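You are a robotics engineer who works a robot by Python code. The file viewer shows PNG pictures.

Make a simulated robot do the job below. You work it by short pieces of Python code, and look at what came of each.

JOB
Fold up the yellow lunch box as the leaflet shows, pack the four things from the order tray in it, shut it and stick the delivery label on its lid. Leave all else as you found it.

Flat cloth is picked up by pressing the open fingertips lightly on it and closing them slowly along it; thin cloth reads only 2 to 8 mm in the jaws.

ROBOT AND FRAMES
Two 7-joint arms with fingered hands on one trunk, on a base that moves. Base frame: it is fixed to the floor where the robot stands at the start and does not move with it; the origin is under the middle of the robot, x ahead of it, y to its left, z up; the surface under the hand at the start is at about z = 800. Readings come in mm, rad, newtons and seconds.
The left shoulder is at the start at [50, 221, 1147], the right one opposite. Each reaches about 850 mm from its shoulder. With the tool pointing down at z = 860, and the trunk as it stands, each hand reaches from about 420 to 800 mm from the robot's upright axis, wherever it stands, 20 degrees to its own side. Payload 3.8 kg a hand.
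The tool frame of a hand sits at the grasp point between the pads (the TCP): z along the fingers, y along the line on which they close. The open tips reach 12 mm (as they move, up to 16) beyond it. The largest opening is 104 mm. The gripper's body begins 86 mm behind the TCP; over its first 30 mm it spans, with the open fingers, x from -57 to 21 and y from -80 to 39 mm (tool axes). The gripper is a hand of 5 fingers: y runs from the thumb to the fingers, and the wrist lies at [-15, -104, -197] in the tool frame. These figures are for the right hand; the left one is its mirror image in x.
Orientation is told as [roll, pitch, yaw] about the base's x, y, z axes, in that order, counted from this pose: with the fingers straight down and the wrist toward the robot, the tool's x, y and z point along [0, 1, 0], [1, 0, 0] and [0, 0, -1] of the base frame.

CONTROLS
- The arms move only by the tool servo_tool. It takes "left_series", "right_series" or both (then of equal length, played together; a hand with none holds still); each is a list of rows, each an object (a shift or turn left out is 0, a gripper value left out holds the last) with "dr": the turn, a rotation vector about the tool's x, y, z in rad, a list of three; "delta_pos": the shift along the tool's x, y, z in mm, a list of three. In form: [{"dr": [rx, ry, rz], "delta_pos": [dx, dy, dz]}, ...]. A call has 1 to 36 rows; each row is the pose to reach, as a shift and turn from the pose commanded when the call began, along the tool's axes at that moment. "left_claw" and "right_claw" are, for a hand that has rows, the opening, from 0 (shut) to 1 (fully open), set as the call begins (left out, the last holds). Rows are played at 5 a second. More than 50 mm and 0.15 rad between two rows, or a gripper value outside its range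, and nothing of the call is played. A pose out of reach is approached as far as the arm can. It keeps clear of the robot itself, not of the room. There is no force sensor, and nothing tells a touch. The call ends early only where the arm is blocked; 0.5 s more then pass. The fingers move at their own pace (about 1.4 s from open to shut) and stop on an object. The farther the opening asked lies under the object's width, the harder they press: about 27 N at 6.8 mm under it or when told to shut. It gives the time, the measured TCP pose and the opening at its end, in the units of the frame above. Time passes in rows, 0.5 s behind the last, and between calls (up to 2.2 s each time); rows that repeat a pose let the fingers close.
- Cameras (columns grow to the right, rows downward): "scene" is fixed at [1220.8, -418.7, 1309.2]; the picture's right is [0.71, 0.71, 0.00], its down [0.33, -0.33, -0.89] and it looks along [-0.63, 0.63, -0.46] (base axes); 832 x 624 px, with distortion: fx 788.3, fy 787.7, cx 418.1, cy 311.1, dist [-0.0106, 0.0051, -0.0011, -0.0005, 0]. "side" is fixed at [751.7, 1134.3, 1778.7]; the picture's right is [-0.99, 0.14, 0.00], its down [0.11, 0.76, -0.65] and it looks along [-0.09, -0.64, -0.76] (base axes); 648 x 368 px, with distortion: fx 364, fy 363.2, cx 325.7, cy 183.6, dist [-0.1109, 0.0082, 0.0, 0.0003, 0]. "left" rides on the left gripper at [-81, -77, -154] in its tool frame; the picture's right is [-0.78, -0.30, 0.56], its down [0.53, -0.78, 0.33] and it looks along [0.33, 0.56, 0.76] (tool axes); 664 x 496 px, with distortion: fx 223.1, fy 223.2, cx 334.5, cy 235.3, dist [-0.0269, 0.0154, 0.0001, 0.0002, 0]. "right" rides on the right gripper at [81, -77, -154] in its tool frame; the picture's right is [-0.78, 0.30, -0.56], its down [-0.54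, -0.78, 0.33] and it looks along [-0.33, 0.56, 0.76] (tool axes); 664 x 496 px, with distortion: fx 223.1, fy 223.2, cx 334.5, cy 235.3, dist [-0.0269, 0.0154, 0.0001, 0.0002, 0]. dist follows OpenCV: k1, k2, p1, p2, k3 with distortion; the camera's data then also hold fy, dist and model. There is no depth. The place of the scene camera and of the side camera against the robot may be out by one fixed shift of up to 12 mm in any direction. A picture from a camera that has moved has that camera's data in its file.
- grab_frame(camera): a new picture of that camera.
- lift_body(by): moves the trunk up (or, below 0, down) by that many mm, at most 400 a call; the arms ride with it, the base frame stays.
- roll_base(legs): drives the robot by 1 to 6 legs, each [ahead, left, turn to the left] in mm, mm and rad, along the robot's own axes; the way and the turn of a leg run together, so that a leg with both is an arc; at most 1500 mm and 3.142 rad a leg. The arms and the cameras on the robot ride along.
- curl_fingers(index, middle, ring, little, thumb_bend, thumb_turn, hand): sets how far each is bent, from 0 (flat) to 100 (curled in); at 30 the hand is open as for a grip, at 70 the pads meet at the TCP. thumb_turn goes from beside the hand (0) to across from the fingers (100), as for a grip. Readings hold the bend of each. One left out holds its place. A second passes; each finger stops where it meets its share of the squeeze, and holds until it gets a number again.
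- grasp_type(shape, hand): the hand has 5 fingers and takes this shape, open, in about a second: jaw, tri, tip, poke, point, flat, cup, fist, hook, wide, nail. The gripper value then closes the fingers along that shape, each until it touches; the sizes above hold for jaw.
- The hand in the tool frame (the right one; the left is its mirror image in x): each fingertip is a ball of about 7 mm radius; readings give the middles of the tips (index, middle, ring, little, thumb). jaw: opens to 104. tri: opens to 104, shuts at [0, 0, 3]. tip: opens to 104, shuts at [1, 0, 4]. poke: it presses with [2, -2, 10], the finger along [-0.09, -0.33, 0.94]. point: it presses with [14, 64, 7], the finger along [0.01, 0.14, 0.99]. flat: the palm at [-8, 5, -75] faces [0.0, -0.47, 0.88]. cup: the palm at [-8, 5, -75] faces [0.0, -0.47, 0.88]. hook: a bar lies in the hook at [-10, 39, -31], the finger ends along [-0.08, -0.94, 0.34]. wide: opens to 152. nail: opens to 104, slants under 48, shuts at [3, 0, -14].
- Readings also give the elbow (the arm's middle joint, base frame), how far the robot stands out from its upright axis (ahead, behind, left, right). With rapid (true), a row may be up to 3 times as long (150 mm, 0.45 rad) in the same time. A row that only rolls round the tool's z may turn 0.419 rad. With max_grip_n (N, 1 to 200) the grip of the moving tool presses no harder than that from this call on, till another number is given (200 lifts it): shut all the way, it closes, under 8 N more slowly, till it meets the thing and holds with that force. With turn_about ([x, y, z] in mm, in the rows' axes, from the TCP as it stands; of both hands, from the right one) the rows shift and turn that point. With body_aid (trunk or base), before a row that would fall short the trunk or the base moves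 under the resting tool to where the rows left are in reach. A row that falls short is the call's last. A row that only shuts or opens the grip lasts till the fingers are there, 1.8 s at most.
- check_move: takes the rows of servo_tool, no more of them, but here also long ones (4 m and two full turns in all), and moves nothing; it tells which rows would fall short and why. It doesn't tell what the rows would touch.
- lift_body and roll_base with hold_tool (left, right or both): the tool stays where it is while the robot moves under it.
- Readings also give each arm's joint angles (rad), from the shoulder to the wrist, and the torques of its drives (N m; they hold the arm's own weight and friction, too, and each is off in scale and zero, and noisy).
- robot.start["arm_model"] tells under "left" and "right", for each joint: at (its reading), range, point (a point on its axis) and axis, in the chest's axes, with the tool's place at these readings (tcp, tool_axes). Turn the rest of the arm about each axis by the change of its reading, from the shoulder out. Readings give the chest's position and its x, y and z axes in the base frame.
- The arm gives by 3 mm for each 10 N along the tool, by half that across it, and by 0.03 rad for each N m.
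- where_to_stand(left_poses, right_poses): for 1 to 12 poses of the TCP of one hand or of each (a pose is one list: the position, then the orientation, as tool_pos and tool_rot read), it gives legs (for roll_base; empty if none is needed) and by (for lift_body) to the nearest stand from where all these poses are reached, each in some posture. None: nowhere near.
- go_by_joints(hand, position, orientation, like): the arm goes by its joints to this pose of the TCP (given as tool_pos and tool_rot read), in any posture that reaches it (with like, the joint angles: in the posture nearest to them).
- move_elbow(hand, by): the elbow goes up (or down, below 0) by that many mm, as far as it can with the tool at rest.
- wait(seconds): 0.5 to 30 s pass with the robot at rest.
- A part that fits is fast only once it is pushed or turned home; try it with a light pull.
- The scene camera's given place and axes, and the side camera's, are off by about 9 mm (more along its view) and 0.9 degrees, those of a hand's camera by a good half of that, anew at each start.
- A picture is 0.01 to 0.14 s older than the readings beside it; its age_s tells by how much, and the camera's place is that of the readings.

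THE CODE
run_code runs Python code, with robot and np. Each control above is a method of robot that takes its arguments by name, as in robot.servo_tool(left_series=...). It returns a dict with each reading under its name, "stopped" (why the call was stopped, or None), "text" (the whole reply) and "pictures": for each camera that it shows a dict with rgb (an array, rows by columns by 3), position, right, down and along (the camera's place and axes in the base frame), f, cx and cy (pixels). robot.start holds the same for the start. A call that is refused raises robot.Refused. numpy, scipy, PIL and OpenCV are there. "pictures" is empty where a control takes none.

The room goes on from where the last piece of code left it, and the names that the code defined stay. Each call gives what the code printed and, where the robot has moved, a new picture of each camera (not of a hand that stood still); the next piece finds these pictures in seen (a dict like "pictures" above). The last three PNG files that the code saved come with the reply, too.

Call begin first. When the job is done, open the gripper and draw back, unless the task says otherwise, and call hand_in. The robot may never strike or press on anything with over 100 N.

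Request:
begin()

```text
The code runs in /workdir/runs/start0.
t: 0.0
left_tool_pos: [530.9, 232.1, 1057.2]
left_tool_rot: [0.001, 0.0, 0.002]
left_finger_gap: 103.7
left_shape: jaw
left_bend: [30.0, 30.0, 30.0, 30.0, 30.0, 97.0]
left_fingertips: [[-5.9, 57.8, 3.4], [10.8, 59.0, 3.2], [27.8, 59.9, 0.3], [43.3, 57.1, -19.1], [-0.7, -58.6, 2.3]]
left_joint angles: [1.087, 0.778, -0.457, 1.977, 0.855, -1.813, 0.623]
left_joint torques: [14.04, 2.99, 6.67, 1.95, -0.33, 0.73, -0.03]
left_elbow: [244.4, 419.2, 1039.5]
right_tool_pos: [558.0, -148.1, 1073.5]
right_tool_rot: [0.0, 0.001, 0.0]
right_finger_gap: 103.4
right_shape: jaw
right_bend: [30.0, 30.0, 30.0, 30.0, 30.0, 97.0]
right_fingertips: [[6.0, 57.8, 3.0], [-10.8, 58.6, 4.4], [-27.8, 59.1, 0.5], [-42.9, 56.8, -19.2], [-0.3, -58.2, 2.2]]
right_joint angles: [1.44, 0.695, -0.873, 1.833, -2.211, 1.731, -2.304]
right_joint torques: [14.96, 0.36, 7.97, 0.58, -0.46, -0.58, -0.07]
right_elbow: [287.5, -390.0, 1103.3]
trunk travel left (down, up): [-225.0, 231.0]
robot x, y, heading: [-0.9, -0.7, -0.001]
stands out: [634.0, 316.0, 497.0, 469.0]
chest position: [11.4, -0.1, 1152.1]
chest axes: [[0.99, 0.0, -0.1411], [0.0, 1.0, 0.0], [0.1411, 0.0, 0.99]]
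at 0 s; pictures: scene, right, left, side
```

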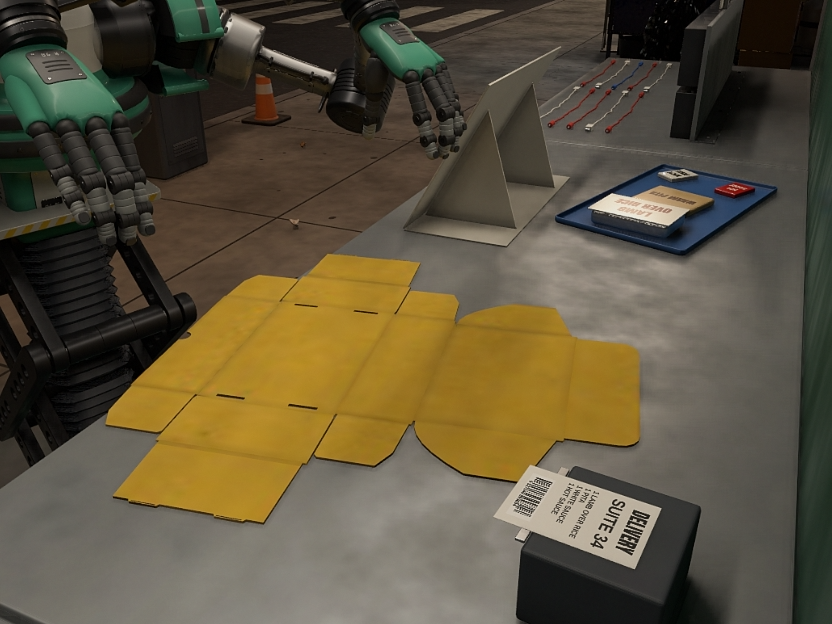

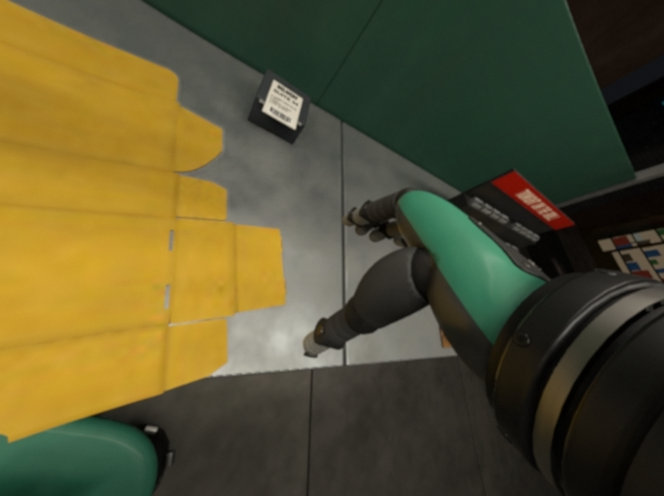

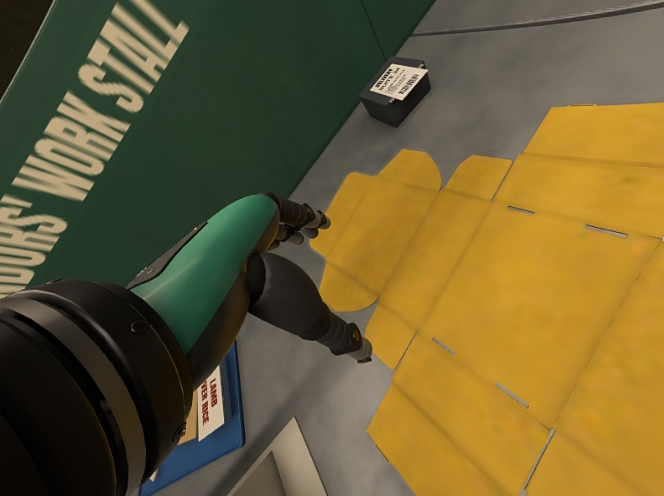

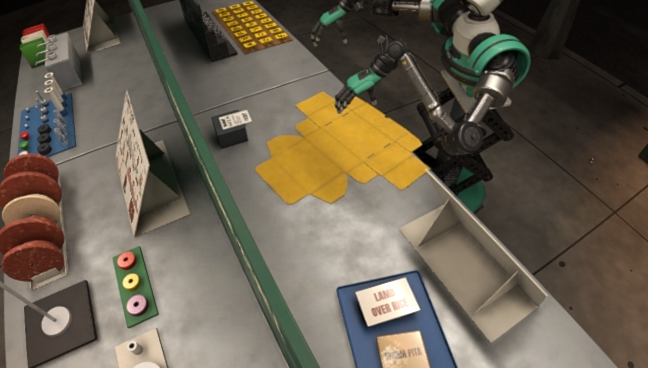

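```python
import numpy as np, cv2, json
from PIL import Image
s=robot.start
print(s.keys())
for k,v in s.items():
    if k not in('pictures','text'): print(k, v)
for c,p in s['pictures'].items():
    print(c,{k:(v if k!='rgb' else v.shape) for k,v in p.items()})
im=Image.fromarray(s['pictures']['scene']['rgb']); im.resize((1664,1248),Image.LANCZOS).save('scene0.png')
im=Image.fromarray(s['pictures']['side']['rgb']); im.resize((1944,1104),Image.LANCZOS).save('side0.png')
```

```text
dict_keys(['stopped', 'text', 't', 'left_tool_pos', 'left_tool_rot', 'left_finger_gap', 'left_shape', 'left_bend', 'left_fingertips', 'left_joint angles', 'left_joint torques', 'left_elbow', 'right_tool_pos', 'right_tool_rot', 'right_finger_gap', 'right_shape', 'right_bend', 'right_fingertips', 'right_joint angles', 'right_joint torques', 'right_elbow', 'trunk travel left (down, up)', 'robot x, y, heading', 'stands out', 'chest position', 'chest axes', 'pictures', 'arm_model'])
stopped None
t 0.0
left_tool_pos [530.9, 232.1, 1057.2]
left_tool_rot [0.001, 0.0, 0.002]
left_finger_gap 103.7
left_shape jaw
left_bend [30.0, 30.0, 30.0, 30.0, 30.0, 97.0]
left_fingertips [[-5.9, 57.8, 3.4], [10.8, 59.0, 3.2], [27.8, 59.9, 0.3], [43.3, 57.1, -19.1], [-0.7, -58.6, 2.3]]
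left_joint angles [1.087, 0.778, -0.457, 1.977, 0.855, -1.813, 0.623]
left_joint torques [14.04, 2.99, 6.67, 1.95, -0.33, 0.73, -0.03]
left_elbow [244.4, 419.2, 1039.5]
right_tool_pos [558.0, -148.1, 1073.5]
right_tool_rot [0.0, 0.001, 0.0]
right_finger_gap 103.4
right_shape jaw
right_bend [30.0, 30.0, 30.0, 30.0, 30.0, 97.0]
right_fingertips [[6.0, 57.8, 3.0], [-10.8, 58.6, 4.4], [-27.8, 59.1, 0.5], [-42.9, 56.8, -19.2], [-0.3, -58.2, 2.2]]
right_joint angles [1.44, 0.695, -0.873, 1.833, -2.211, 1.731, -2.304]
right_joint torques [14.96, 0.36, 7.97, 0.58, -0.46, -0.58, -0.07]
right_elbow [287.5, -390.0, 1103.3]
trunk travel left (down, up) [-225.0, 231.0]
robot x, y, heading [-0.9, -0.7, -0.001]
stands out [634.0, 316.0, 497.0, 469.0]
chest position [11.4, -0.1, 1152.1]
chest axes [[0.99, 0.0, -0.1411], [0.0, 1.0, 0.0], [0.1411, 0.0, 0.99]]
arm_model {'left': {'at': [1.08734, 0.77859, -0.45797, 1.97693, 0.85504, -1.81305, 0.62308], 'range': [[-1.15192, 2.96706], [-0.40143, 2.56563], [-2.56563, 2.56563], [0.03491, 2.51327], [-2.86234, 2.86234], [-2.00713, 2.00713], [-3.00197, 3.00197]], 'point': [[39.6, 152.1, 0.2], [39.6, 221.1, 0.2], [94.9, 282.6, -28.7], [244.2, 416.8, -77.1], [310.0, 372.8, -2.1], [396.1, 246.4, 160.2], [435.1, 246.4, 121.4]], 'axis': [[0.0, -1.0, 0.0], [0.4645, 0.0, 0.8856], [-0.6304, -0.7023, 0.3307], [0.3525, -0.6385, -0.6841], [-0.3863, 0.5666, -0.7279], [-0.4118, -0.812, -0.4135], [-0.7085, 0.0, 0.7057]], 'slides': [False, False, False, False, False, False, False], 'tcp': [527.3, 231.4, -20.3], 'tool_axes': [[0.0, 1.0, 0.0001], [0.99, 0.0, 0.1412], [0.1412, 0.0001, -0.99]]}, 'right': {'at': [1.43972, 0.69394, -0.87284, 1.83207, -2.21046, 1.73049, -2.30331], 'range': [[-1.15192, 2.96706], [-0.40143, 2.56563], [-2.56563, 2.56563], [0.03491, 2.51327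], [-2.86234, 2.86234], [-2.00713, 2.00713], [-3.00197, 3.00197]], 'point': [[39.6, -152.1, 0.2], [39.6, -221.1, 0.2], [106.4, -277.2, -8.6], [279.1, -390.5, -12.1], [342.3, -327.2, 50.3], [421.1, -163.5, 179.6], [460.1, -163.4, 140.7]], 'axis': [[0.0, -1.0, 0.0], [-0.1304, 0.0, -0.9915], [0.7622, -0.6395, -0.1003], [-0.3076, -0.4941, 0.8132], [0.3534, 0.7341, 0.5797], [-0.5252, 0.6686, -0.5265], [0.7081, 0.0001, -0.7061]], 'slides': [False, False, False, False, False, False, False], 'tcp': [552.2, -148.4, -1.1], 'tool_axes': [[-0.0002, 1.0, -0.0001], [0.9901, 0.0002, 0.1405], [0.1405, 0.0, -0.9901]]}}
scene {'position': array([1220.8, -418.7, 1309.2]), 'right': array([0.7072, 0.707 , 0.    ]), 'down': array([ 0.3258, -0.3259, -0.8875]), 'along': array([-0.6275,  0.6276, -0.4608]), 'f': 788.3, 'cx': 418.1, 'cy': 311.1, 'fy': 787.7, 'dist': array([-0.0106,  0.0051, -0.0011, -0.0005,  0.    ]), 'model': 'radial', 'age_s': 0.062, 'rgb': (624, 832, 3)}
right {'position': array([ 481.6,  -66. , 1227.2]), 'right': array([ 0.2971, -0.7763,  0.556 ]), 'down': array([-0.7773, -0.5348, -0.3314]), 'along': array([ 0.5546, -0.3336, -0.7623]), 'f': 223.1, 'cx': 334.5, 'cy': 235.3, 'fy': 223.2, 'dist': array([-0.0269,  0.0154,  0.0001,  0.0002,  0.    ]), 'model': 'radial', 'age_s': 0.044, 'rgb': (496, 664, 3)}
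left {'position': array([ 453.2,  149.1, 1211.8]), 'right': array([-0.2963, -0.7752, -0.5579]), 'down': array([-0.7766,  0.5357, -0.3317]), 'along': array([ 0.556 ,  0.3349, -0.7606]), 'f': 223.1, 'cx': 334.5, 'cy': 235.3, 'fy': 223.2, 'dist': array([-0.0269,  0.0154,  0.0001,  0.0002,  0.    ]), 'model': 'radial', 'age_s': 0.034, 'rgb': (496, 664, 3)}
side {'position': array([ 751.7, 1134.3, 1778.7]), 'right': array([-0.9898,  0.1422,  0.    ]), 'down': array([ 0.1086,  0.7561, -0.6454]), 'along': array([-0.0918, -0.6389, -0.7638]), 'f': 364.0, 'cx': 325.7, 'cy': 183.6, 'fy': 363.2, 'dist': array([-0.1109,  0.0082,  0.    ,  0.0003,  0.    ]), 'model': 'radial', 'age_s': 0.109, 'rgb': (368, 648, 3)}
at 0 s; pictures: scene0.png, side0.png
```

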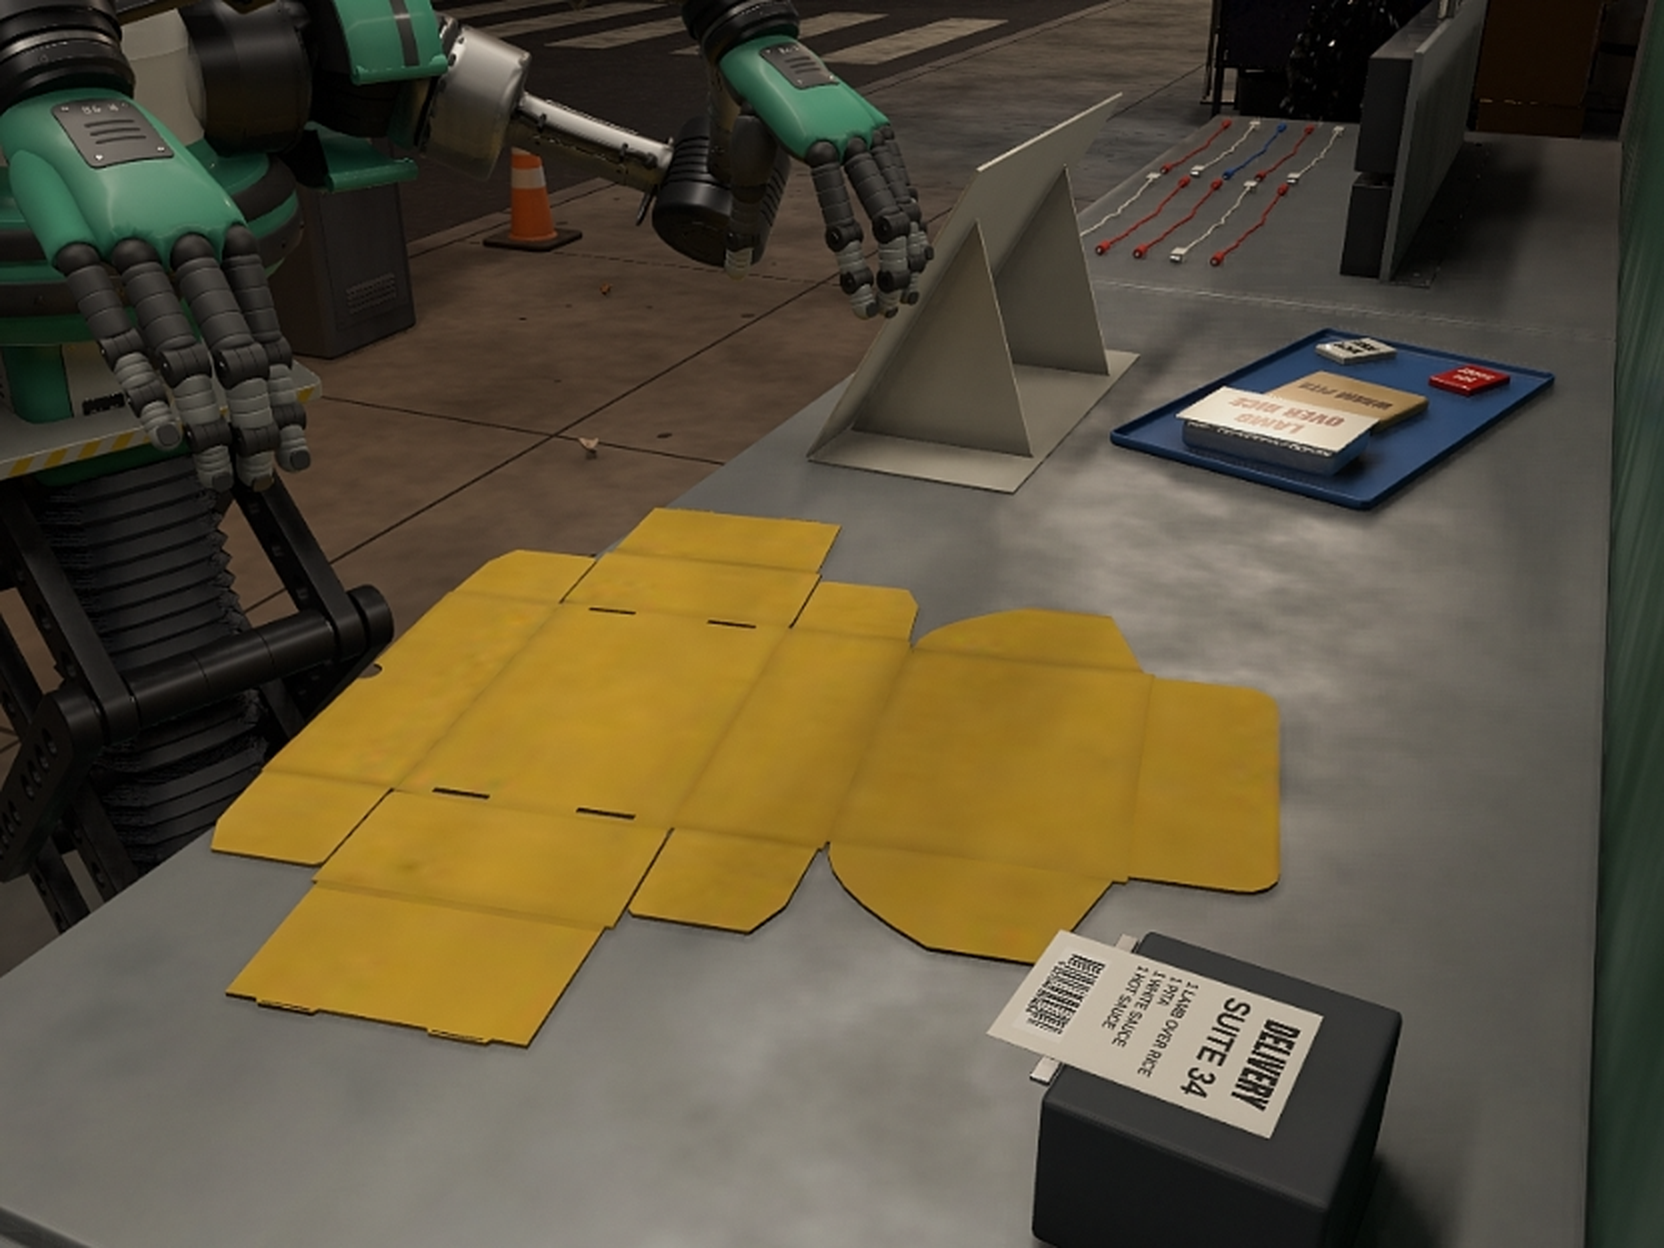

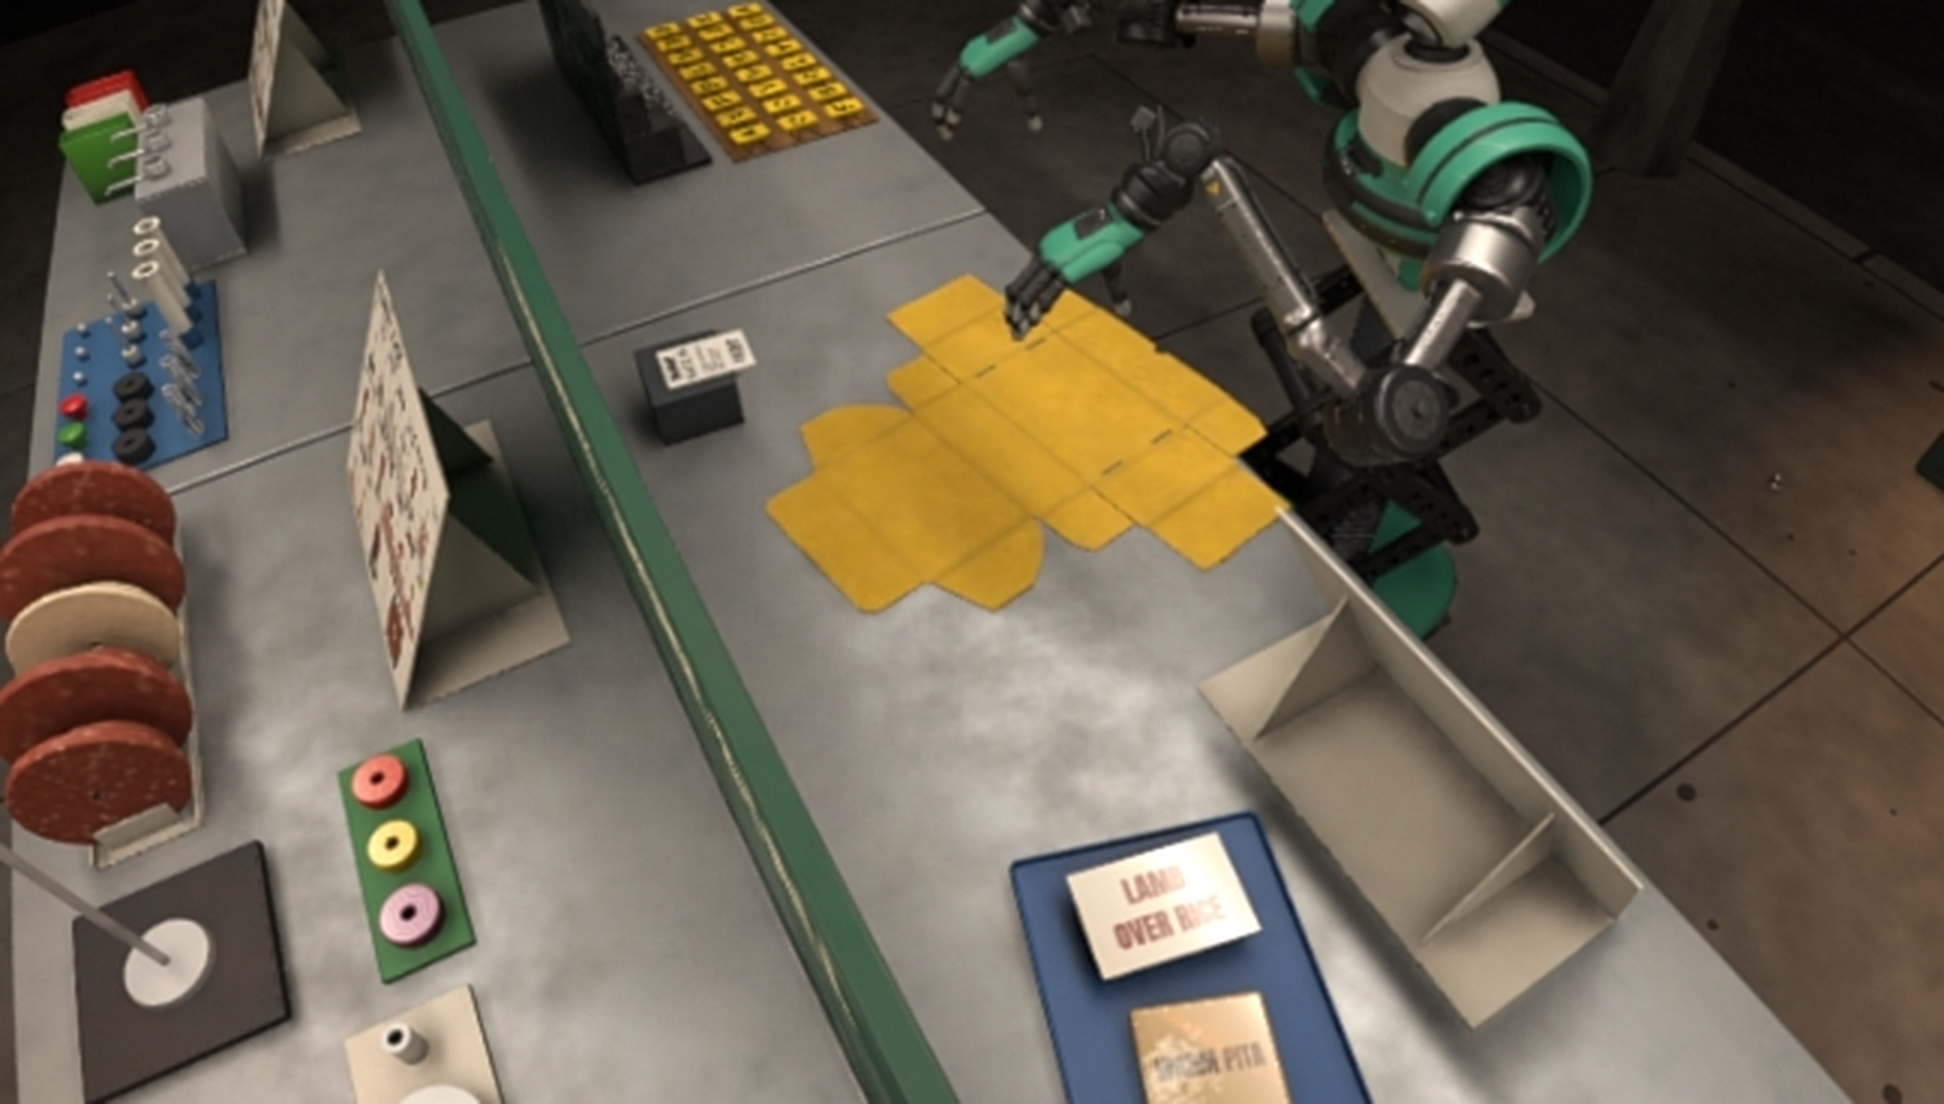

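```python
import os
lib = r'''
import numpy as np, cv2
from PIL import Image, ImageDraw
from scipy.spatial.transform import Rotation as Rot
R0=np.array([[0,1,0],[1,0,0],[0,0,-1.]]).T
def rpy2R(r): return Rot.from_euler('xyz',r).as_matrix()@R0
def R2rpy(R): return Rot.from_matrix(R@R0.T).as_euler('xyz')
def camR(p): return np.array([p['right'],p['down'],p['along']],float)
def K(p): return np.array([[p['f'],0,p['cx']],[0,p.get('fy',p['f']),p['cy']],[0,0,1.]])
def proj(p,X):
    X=np.asarray(X,float); sh=X.shape
    Xc=(X.reshape(-1,3)-p['position'])@camR(p).T
    x=Xc[:,0]/Xc[:,2]; y=Xc[:,1]/Xc[:,2]
    k1,k2,p1,p2,k3=p['dist']; r2=x*x+y*y
    d=1+k1*r2+k2*r2*r2+k3*r2**3
    xd=x*d+2*p1*x*y+p2*(r2+2*x*x); yd=y*d+p1*(r2+2*y*y)+2*p2*x*y
    uv=np.stack([p['f']*xd+p['cx'],p.get('fy',p['f'])*yd+p['cy']],1)
    uv[(Xc[:,2]<=1)|(r2>6)]=-1e4
    return uv.reshape(sh[:-1]+(2,))
def ray(p,uv):
    uv=np.asarray(uv,float).reshape(-1,1,2)
    n=cv2.undistortPointsIter(uv,K(p),np.asarray(p['dist'],float),None,None,(cv2.TERM_CRITERIA_COUNT|cv2.TERM_CRITERIA_EPS,50,1e-9)).reshape(-1,2)
    d=np.c_[n,np.ones(len(n))]@camR(p)
    return d/np.linalg.norm(d,axis=1,keepdims=True)
def onz(p,uv,z):
    d=ray(p,uv); t=(z-p['position'][2])/d[:,2]
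    return p['position']+d*t[:,None]
def tri(obs):
    A=np.zeros((3,3));b=np.zeros(3);L=[]
    for p,uv in obs:
        d=ray(p,uv)[0]; M=np.eye(3)-np.outer(d,d); A+=M;b+=M@p['position'];L.append((M,p['position']))
    X=np.linalg.solve(A,b)
    return X,[round(float(np.linalg.norm(M@(X-c))),1) for M,c in L]
def rect(p,O,U,V,w,h,res):
    # picture of the plane O+u*U+v*V ; u right, v down
    u,v=np.meshgrid(np.arange(int(w/res))*res,np.arange(int(h/res))*res)
    X=np.asarray(O,float)+u[...,None]*np.asarray(U,float)+v[...,None]*np.asarray(V,float)
    uv=proj(p,X).astype(np.float32)
    return cv2.remap(p['rgb'],uv[...,0],uv[...,1],cv2.INTER_CUBIC)
def crop(p,x0,y0,x1,y1,k,name,grid=0,gain=1):
    a=p['rgb'] if isinstance(p,dict) else p
    a=np.clip(a[y0:y1,x0:x1].astype(float)*gain,0,255).astype(np.uint8)
    im=Image.fromarray(a).resize((int((x1-x0)*k),int((y1-y0)*k)),Image.BICUBIC)
    if grid:
        d=ImageDraw.Draw(im)
        for x in range((x0//grid+1)*grid,x1,grid):
            X=(x-x0+.5)*k; d.line([X,0,X,8],fill=(0,255,255)); d.text((X+2,8),str(x),fill=(0,255,255))
            for y in range((y0//grid+1)*grid,y1,grid):
                Y=(y-y0+.5)*k; d.ellipse([X-1,Y-1,X+1,Y+1],fill=(0,255,255))
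        for y in range((y0//grid+1)*grid,y1,grid):
            Y=(y-y0+.5)*k; d.line([0,Y,8,Y],fill=(0,255,255)); d.text((10,Y-5),str(y),fill=(0,255,255))
    if name: im.save(name)
    return im
'''
open('lib.py','w').write(lib); exec(lib)
np.set_printoptions(precision=1,suppress=True,linewidth=160)
P0=robot.start['pictures']
ims=[]
for c in ['scene','side','left','right']:
    a=rect(P0[c],[1300,1000,800],[0,-1,0],[-1,0,0],1600,1300,2)
    im=Image.fromarray(a); d=ImageDraw.Draw(im)
    for y in range(-600,1001,100):
        d.text(((1000-y)/2,2),str(y),fill=(0,255,255))
        for x in range(0,1301,100):
            d.ellipse([(1000-y)/2-1,(1300-x)/2-1,(1000-y)/2+1,(1300-x)/2+1],fill=(0,255,255))
    for x in range(0,1301,100): d.text((2,(1300-x)/2),str(x),fill=(0,255,255))
    ims.append(np.array(im))
Image.fromarray(np.vstack([np.hstack(ims[:2]),np.hstack(ims[2:])])).save('top.png')
```

```text
at 0 s; pictures: top.png
```

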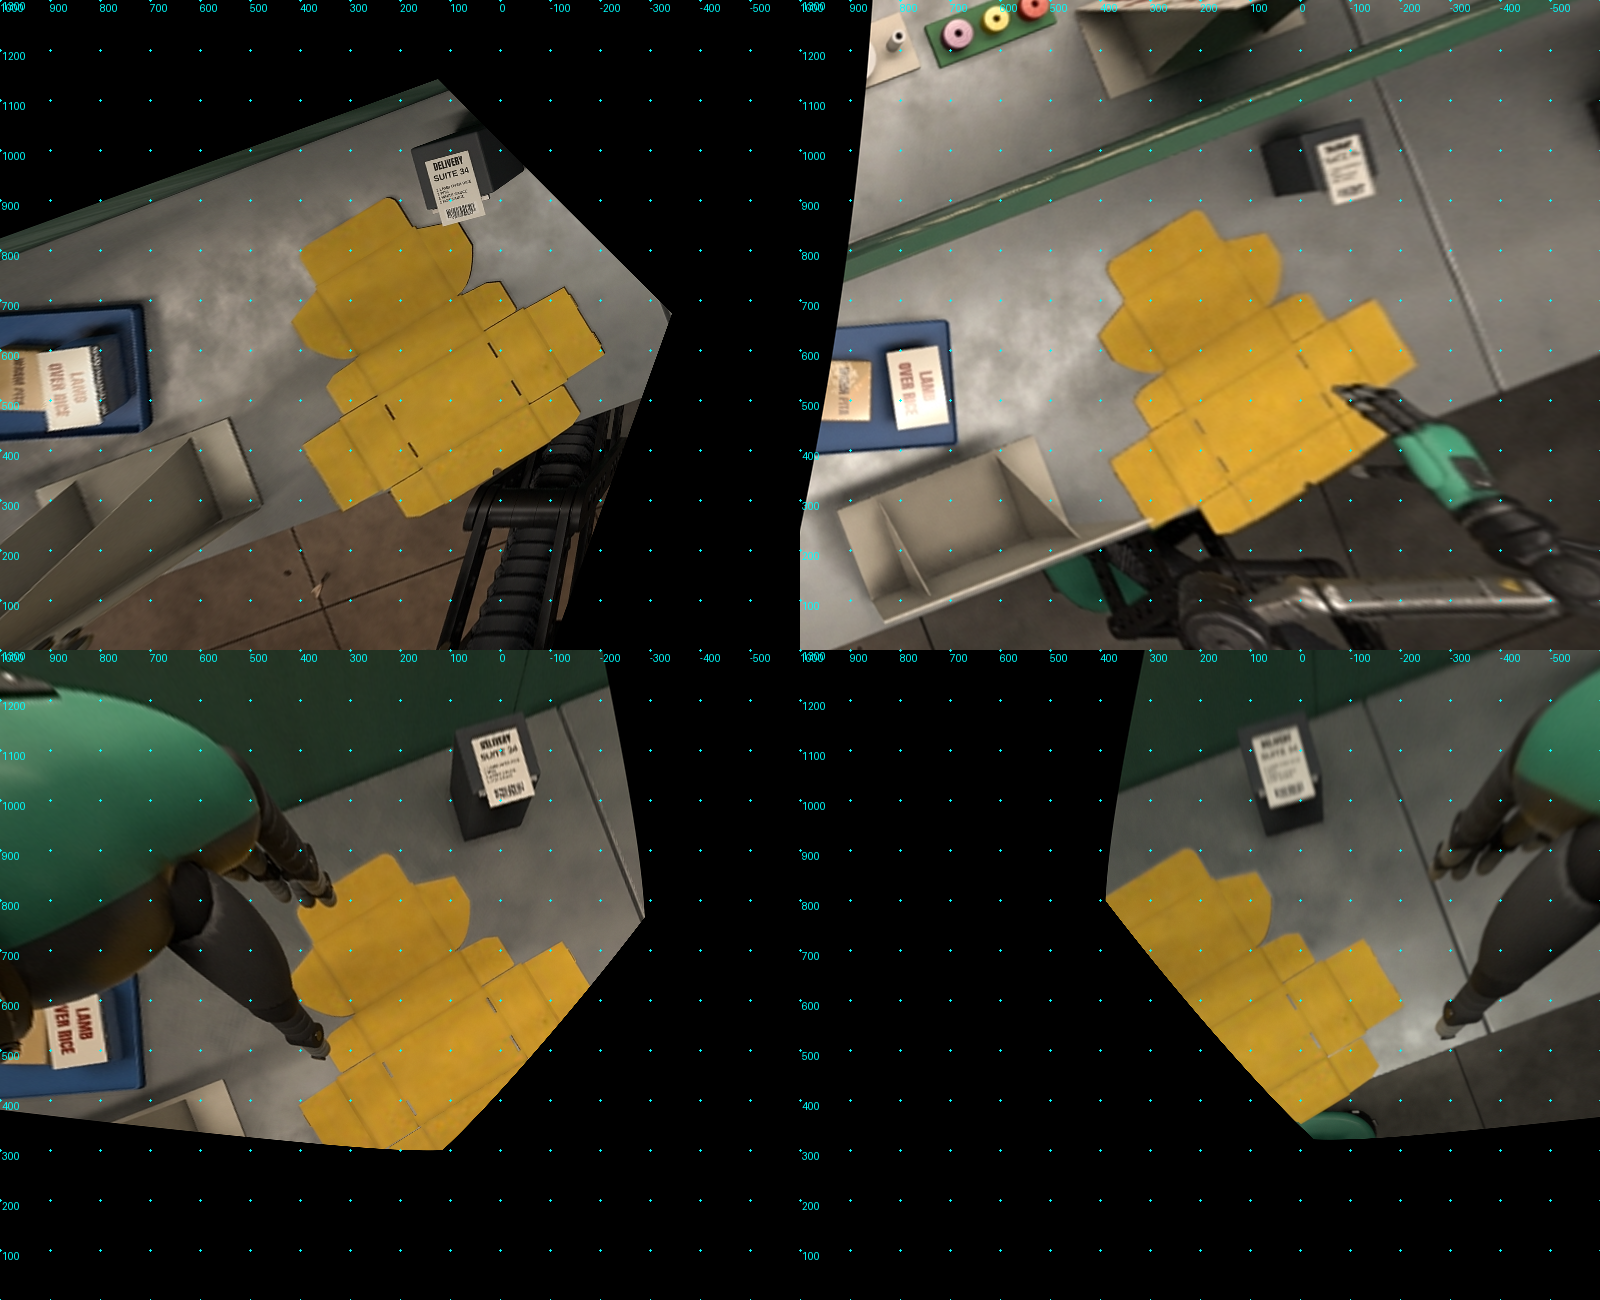

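```python
import time
sc,sd=P0['scene'],P0['side']
for n,a,b in [('top near',(978/2,168/2),(1282/3,510/3)),('top far',(1121/2,94/2),(1640/3,886/3)),('base back near',(1013/2,492/2),(1199/3,688/3)),('base back far',(1138/2,354/2),(1473/3,1027/3))]:
    print(n,tri([(sc,a),(sd,b)]))
print(onz(sc,[(808/2,458/2),(1013/2,492/2),(1138/2,354/2)],800))
print('table edge',onz(sc,[(0,975/2),(210/2,836/2),(668/2,503/2),(850/2,378/2)],800))
print('wall',onz(sc,[(1588/2,1240/2),(1612/2,400/2)],800))
lib2=r'''
S={'r':None}
CMD={}
def upd(r):
    S['r']=r
    if r.get('stopped'): print('STOPPED:',r['stopped'])
    return r
def pose(h,r=None):
    r=r or S['r']
    return np.array(r[h+'_tool_pos'],float),rpy2R(r[h+'_tool_rot'])
def sync(*hs):
    for h in (hs or ('left','right')): CMD[h]=pose(h)
def interp(p0,Ra,p1,Rb,step,rstep,n=None):
    rv=Rot.from_matrix(Ra.T@Rb).as_rotvec()
    if n is None: n=max(1,int(np.ceil(max(np.linalg.norm(p1-p0)/step,np.linalg.norm(rv)/rstep)-1e-6)))
    return [(p0+(p1-p0)*k/n,Ra@Rot.from_rotvec(rv*k/n).as_matrix()) for k in range(1,n+1)]
def torows(h,poses):
    p0,Ra=CMD[h]
    return [{'dr':[float(v) for v in Rot.from_matrix(Ra.T@R).as_rotvec()],'delta_pos':[float(v) for v in Ra.T@(np.asarray(p,float)-p0)]} for p,R in poses]
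def path(h,wps,step=40,rstep=0.13,start=None):
    p,R=start or CMD[h]; out=[]
    for w in wps:
        p1=p if w[0] is None else np.asarray(w[0],float); R1=R if w[1] is None else w[1]
        out+=interp(p,R,p1,R1,w[2] if len(w)>2 else step,rstep); p,R=p1,R1
    return out
def play(left=None,right=None,lc=None,rc=None,**kw):
    n=max(len(left or []),len(right or []))
    ser={}
    for h,s in (('left',left),('right',right)):
        if s: ser[h]=list(s)+[s[-1]]*(n-len(s))
    for i in range(0,n,36):
        a=dict(kw)
        for h,s in ser.items(): a[h+'_series']=torows(h,s[i:i+36])
        if lc is not None: a['left_claw']=lc
        if rc is not None: a['right_claw']=rc
        r=upd(robot.servo_tool(**a))
        if r['stopped']:
            print(r['text'][:600]); sync(*ser); return r
        for h,s in ser.items(): CMD[h]=s[i:i+36][-1]
    for h in ser:
        p,R=pose(h); e=p-CMD[h][0]; er=Rot.from_matrix(R@CMD[h][1].T).as_rotvec()
        print(h,'at',p,'err',e,'rot err deg',np.degrees(er),'gap',r[h+'_finger_gap'],'t',r['t'])
    return r
def go(h,p=None,R=None,step=40,claw=None,rstep=0.13,**kw):
    s=path(h,[(p,R)],step,rstep)
    return play(**{h:s,h[0]+'c':claw},**kw)
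def gos(h,wps,step=40,claw=None,rstep=0.13,**kw):
    return play(**{h:path(h,wps,step,rstep),h[0]+'c':claw},**kw)
def chk(h,wps):
    s=path(h,wps,100,0.3)[-36:]
    r=robot.check_move(**{h+'_series':torows(h,s)}); print(r['text'][:900]); return r
def grab(c): return robot.grab_frame(camera=c)['pictures'][c]
def unit(v): v=np.asarray(v,float); return v/np.linalg.norm(v)
CAMT={'left':(np.array([-81,-77,-154.]),),'right':(np.array([81,-77,-154.]),)}
'''
open('lib2.py','w').write(lib2); exec(lib2)
upd(robot.start); sync()
CAM={}
for h in ('left','right'):
    p,R=pose(h); c=P0[h]
    CAM[h]=(R.T@(c['position']-p), camR(c)@R)
    print(h,CAM[h][0],np.round(CAM[h][1],3).tolist())
```

```text
top near (array([ 403.5,  541.7, 1065.9]), [13.2, 13.2])
top far (array([ 261.9,  922. , 1064.7]), [15.5, 15.5])
base back near (array([443.2, 551.2, 801.8]), [16.2, 16.2])
base back far (array([296.8, 935.4, 802.6]), [17.4, 17.4])
[[288.9 478.4 800. ]
 [465.  545.7 800. ]
 [320.6 927.1 800. ]]
table edge [[ 503.6 -281.2  800. ]
 [ 464.  -154.3  800. ]
 [ 279.7  327.4  800. ]
 [ 162.6  659.2  800. ]]
wall [[1120.3  107.5  800. ]
 [ 728.4 1132.9  800. ]]
left [ -82.7  -77.9 -154.7] [[-0.775, -0.298, 0.557], [0.537, -0.776, 0.332], [0.333, 0.557, 0.761]]
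right [  82.1  -76.6 -153.6] [[-0.776, 0.297, -0.556], [-0.535, -0.777, 0.332], [-0.334, 0.555, 0.762]]
at 0 s; pictures: none, as the robot has not moved
```

```python
print('bin',onz(sc,[(335/2,358/2),(415/2,322/2)],0))
print('cone',onz(sc,[(535/2,245/2)],0))
print('post',onz(sd,[(1630/3,170/3),(1680/3,170/3)],0))
print('green',onz(sd,[(1925/3,480/3)],0))
print('base',onz(sd,[(1450/3,600/3),(1420/3,640/3)],50))
a=rect(sd,[1300,1500,0],[0,-1,0],[-1,0,0],3000,3000,4)
b=rect(sc,[1300,1500,0],[0,-1,0],[-1,0,0],3000,3000,4)
Image.fromarray(np.clip(np.hstack([a,b])*1.8,0,255).astype(np.uint8)).save('floor.png')
```

```text
bin [[-2585.2  1500.6     0. ]
 [-2722.   1828.7     0. ]]
cone [[-3210.5  2589.      0. ]]
post [[-1823.3 -1676.5     0. ]
 [-2015.5 -1668.1     0. ]]
green [[-1847.9  -246.2     0. ]]
base [[-391.3  -44.4   50. ]
 [-288.5   41.3   50. ]]
at 0 s; pictures: floor.png
```

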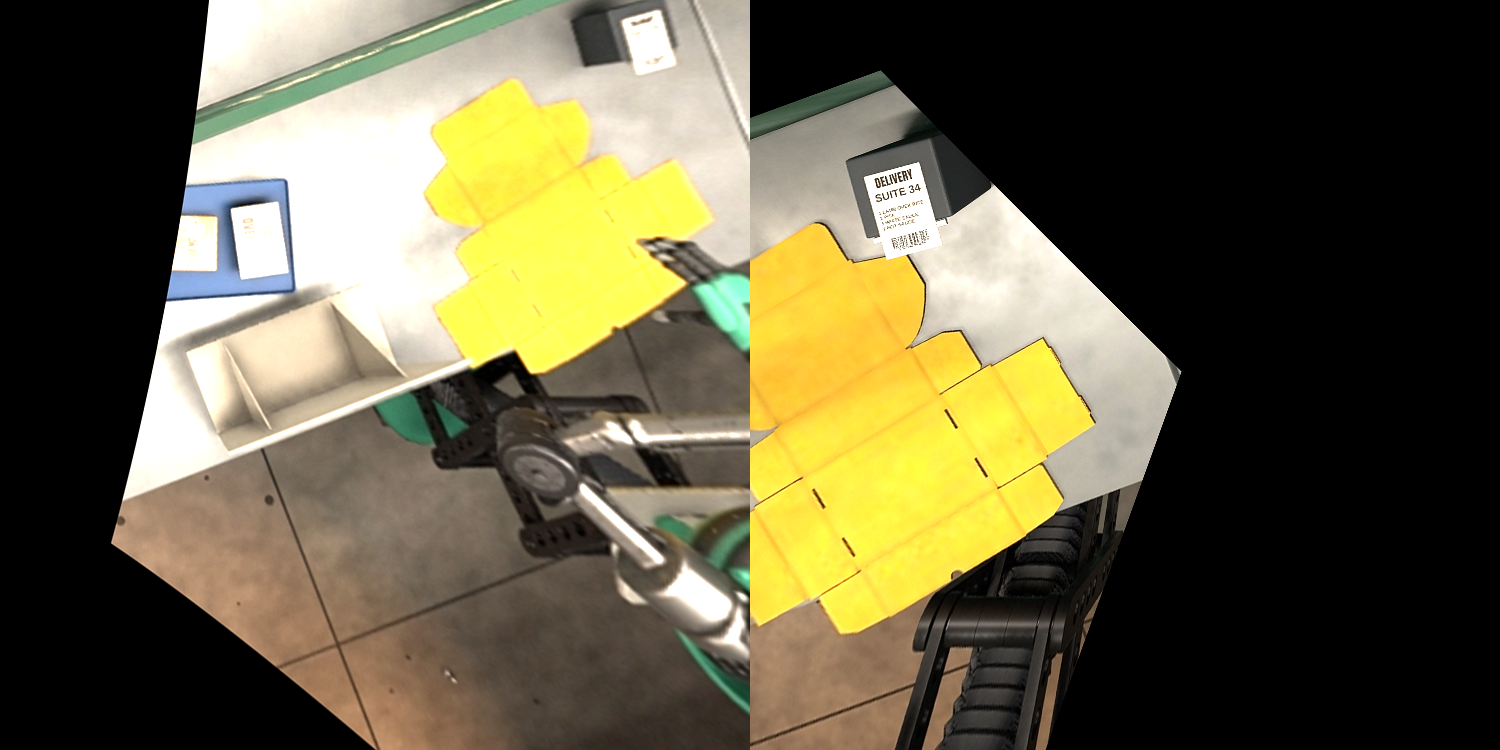

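```python
r=upd(robot.roll_base(legs=[[-400,0,0],[0,0,0.35],[0,300,0]])); print(r['text']); sync()
```

```text
t: 5.8
left_tool_pos: [-93.8, 682.7, 1057.2]
left_tool_rot: [0.001, 0.001, 0.352]
left_finger_gap: 103.7
left_shape: jaw
left_bend: [30.0, 30.0, 30.0, 30.0, 30.0, 97.0]
left_fingertips: [[-5.9, 57.8, 3.4], [10.8, 59.0, 3.2], [27.8, 59.9, 0.3], [43.3, 57.1, -19.1], [-0.7, -58.6, 2.3]]
left_joint angles: [1.087, 0.778, -0.459, 1.976, 0.855, -1.813, 0.623]
left_joint torques: [14.0, 2.88, 6.79, 1.92, -0.35, 0.83, 0.04]
left_elbow: [-428.9, 754.1, 1039.1]
right_tool_pos: [64.4, 337.0, 1072.5]
right_tool_rot: [-0.001, 0.002, 0.354]
right_finger_gap: 103.4
right_shape: jaw
right_bend: [30.0, 30.0, 30.0, 30.0, 30.0, 97.0]
right_fingertips: [[6.0, 57.8, 3.0], [-10.8, 58.6, 4.4], [-27.8, 59.1, 0.5], [-42.9, 56.8, -19.2], [-0.3, -58.2, 2.2]]
right_joint angles: [1.44, 0.695, -0.873, 1.831, -2.21, 1.73, -2.304]
right_joint torques: [14.85, 0.49, 7.81, 0.86, -0.55, -0.47, -0.11]
right_elbow: [-108.6, 13.0, 1104.8]
trunk travel left (down, up): [-225.0, 231.0]
robot x, y, heading: [-509.9, 281.1, 0.35]
stands out: [634.0, 385.0, 497.0, 468.0]
chest position: [-500.1, 286.3, 1152.7]
chest axes: [[0.9289, 0.3424, -0.1411], [-0.346, 0.9382, -0.0009], [0.1321, 0.0497, 0.99]]
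at 6 s; pictures: scene, right, left, side
```

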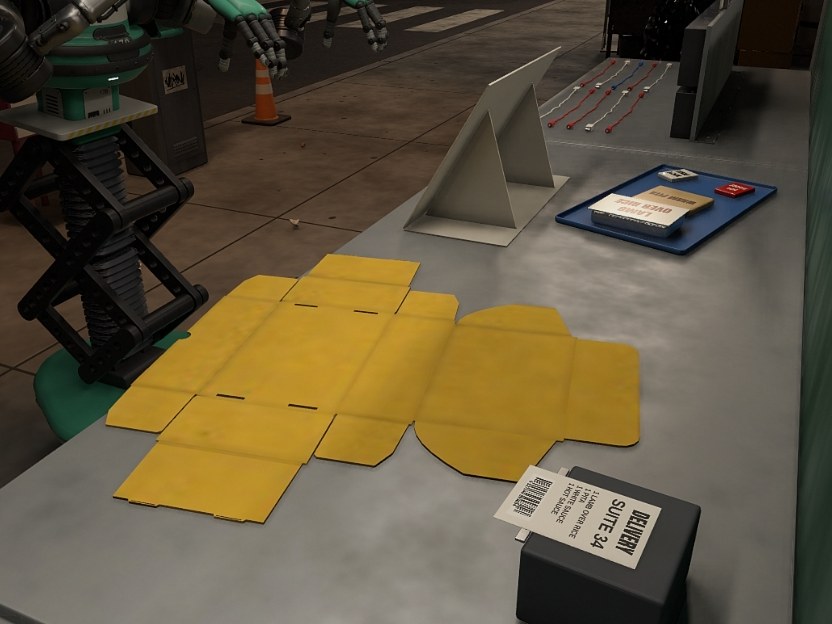

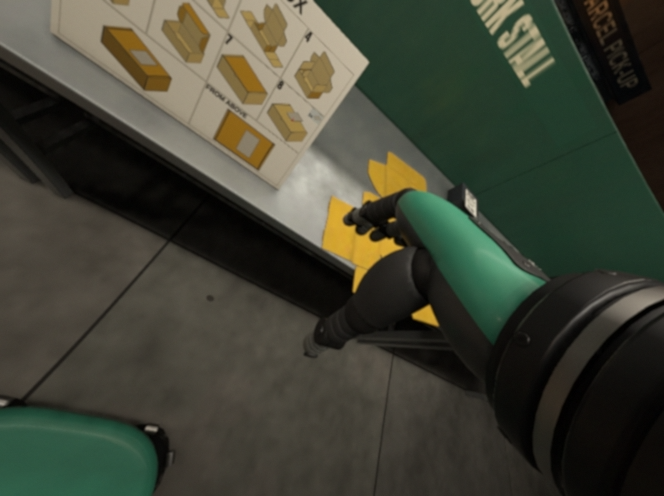

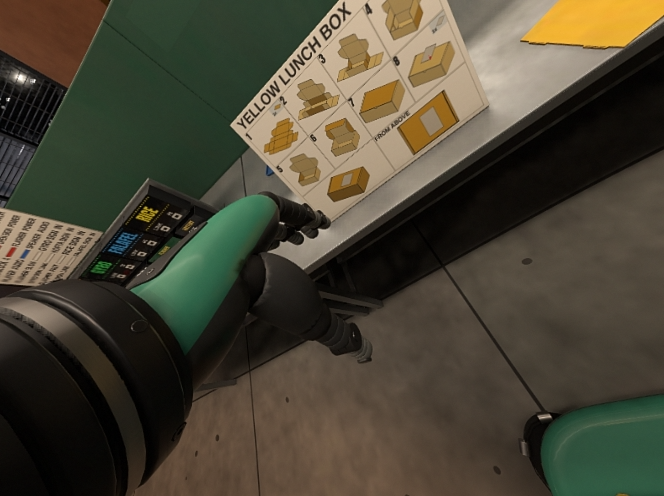

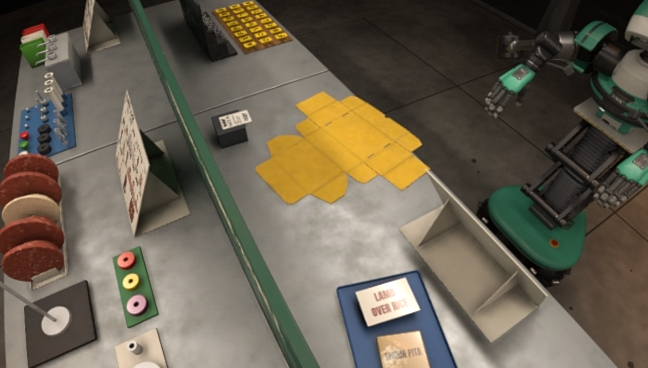

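```python
L,Rr=seen['left'],seen['right']
print(tri([(L,(489,108)),(Rr,(279,188))]))
print(tri([(L,(230,124)),(sc,(1121/2,94/2))]))
print(tri([(Rr,(369,62)),(sc,(978/2,168/2))]))
def Rz(a): return Rot.from_euler('z',a).as_matrix()
def Rx(a): return Rot.from_euler('x',a).as_matrix()
def Ry(a): return Rot.from_euler('y',a).as_matrix()
def camto(h,C,R):  # tool position that puts the camera at C
    return np.asarray(C,float)-R@CAM[h][0]
Rt=Rz(0.35)@Ry(-0.25)@R0
C=np.array([20,660,1090.])
p=camto('left',C,Rt); print(p)
chk('left',[(p,Rt)])
```

```text
(array([282.5, 488.3, 785.7]), [7.3, 7.3])
(array([ 264.6,  940.6, 1055.6]), [2.8, 2.8])
(array([ 419.5,  538.9, 1061.1]), [1.8, 1.8])
[ 98.5 776.7 959.4]
every row is in reach
left fingertips at the last pose, as now bent (base frame): [[155.0, 790.0, 972.0], [150.0, 807.0, 971.0], [144.0, 823.0, 975.0], [132.0, 834.0, 993.0], [46.0, 757.0, 943.0]]
at 6 s; pictures: scene, side
```

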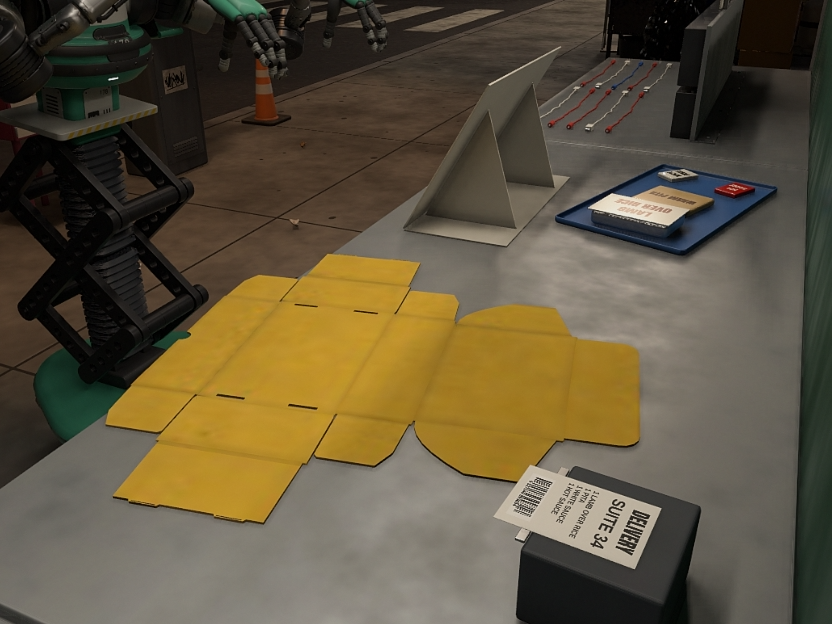

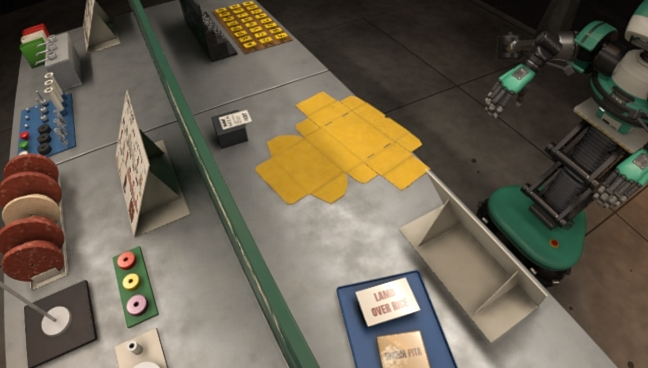

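```python
go('left',p+[35,13,0],Rt)
TL=np.array([264.6,936,1060]);TR=np.array([416,541,1062]);BR=np.array([287,483,797])
U=unit(TR-TL);V=BR-TR;V=unit(V-U*(V@U))
L=grab('left')
Image.fromarray(rect(L,TL-20*U-20*V,U,V,470,340,0.3)).save('leaf.png')
```

```text
left at [134.3 788.5 959.6] err [ 0.8 -1.2  0.2] rot err deg [ 0.   0.4 -0.2] gap 103.8 t 7.7
at 8 s; pictures: scene, left, side, leaf.png
```

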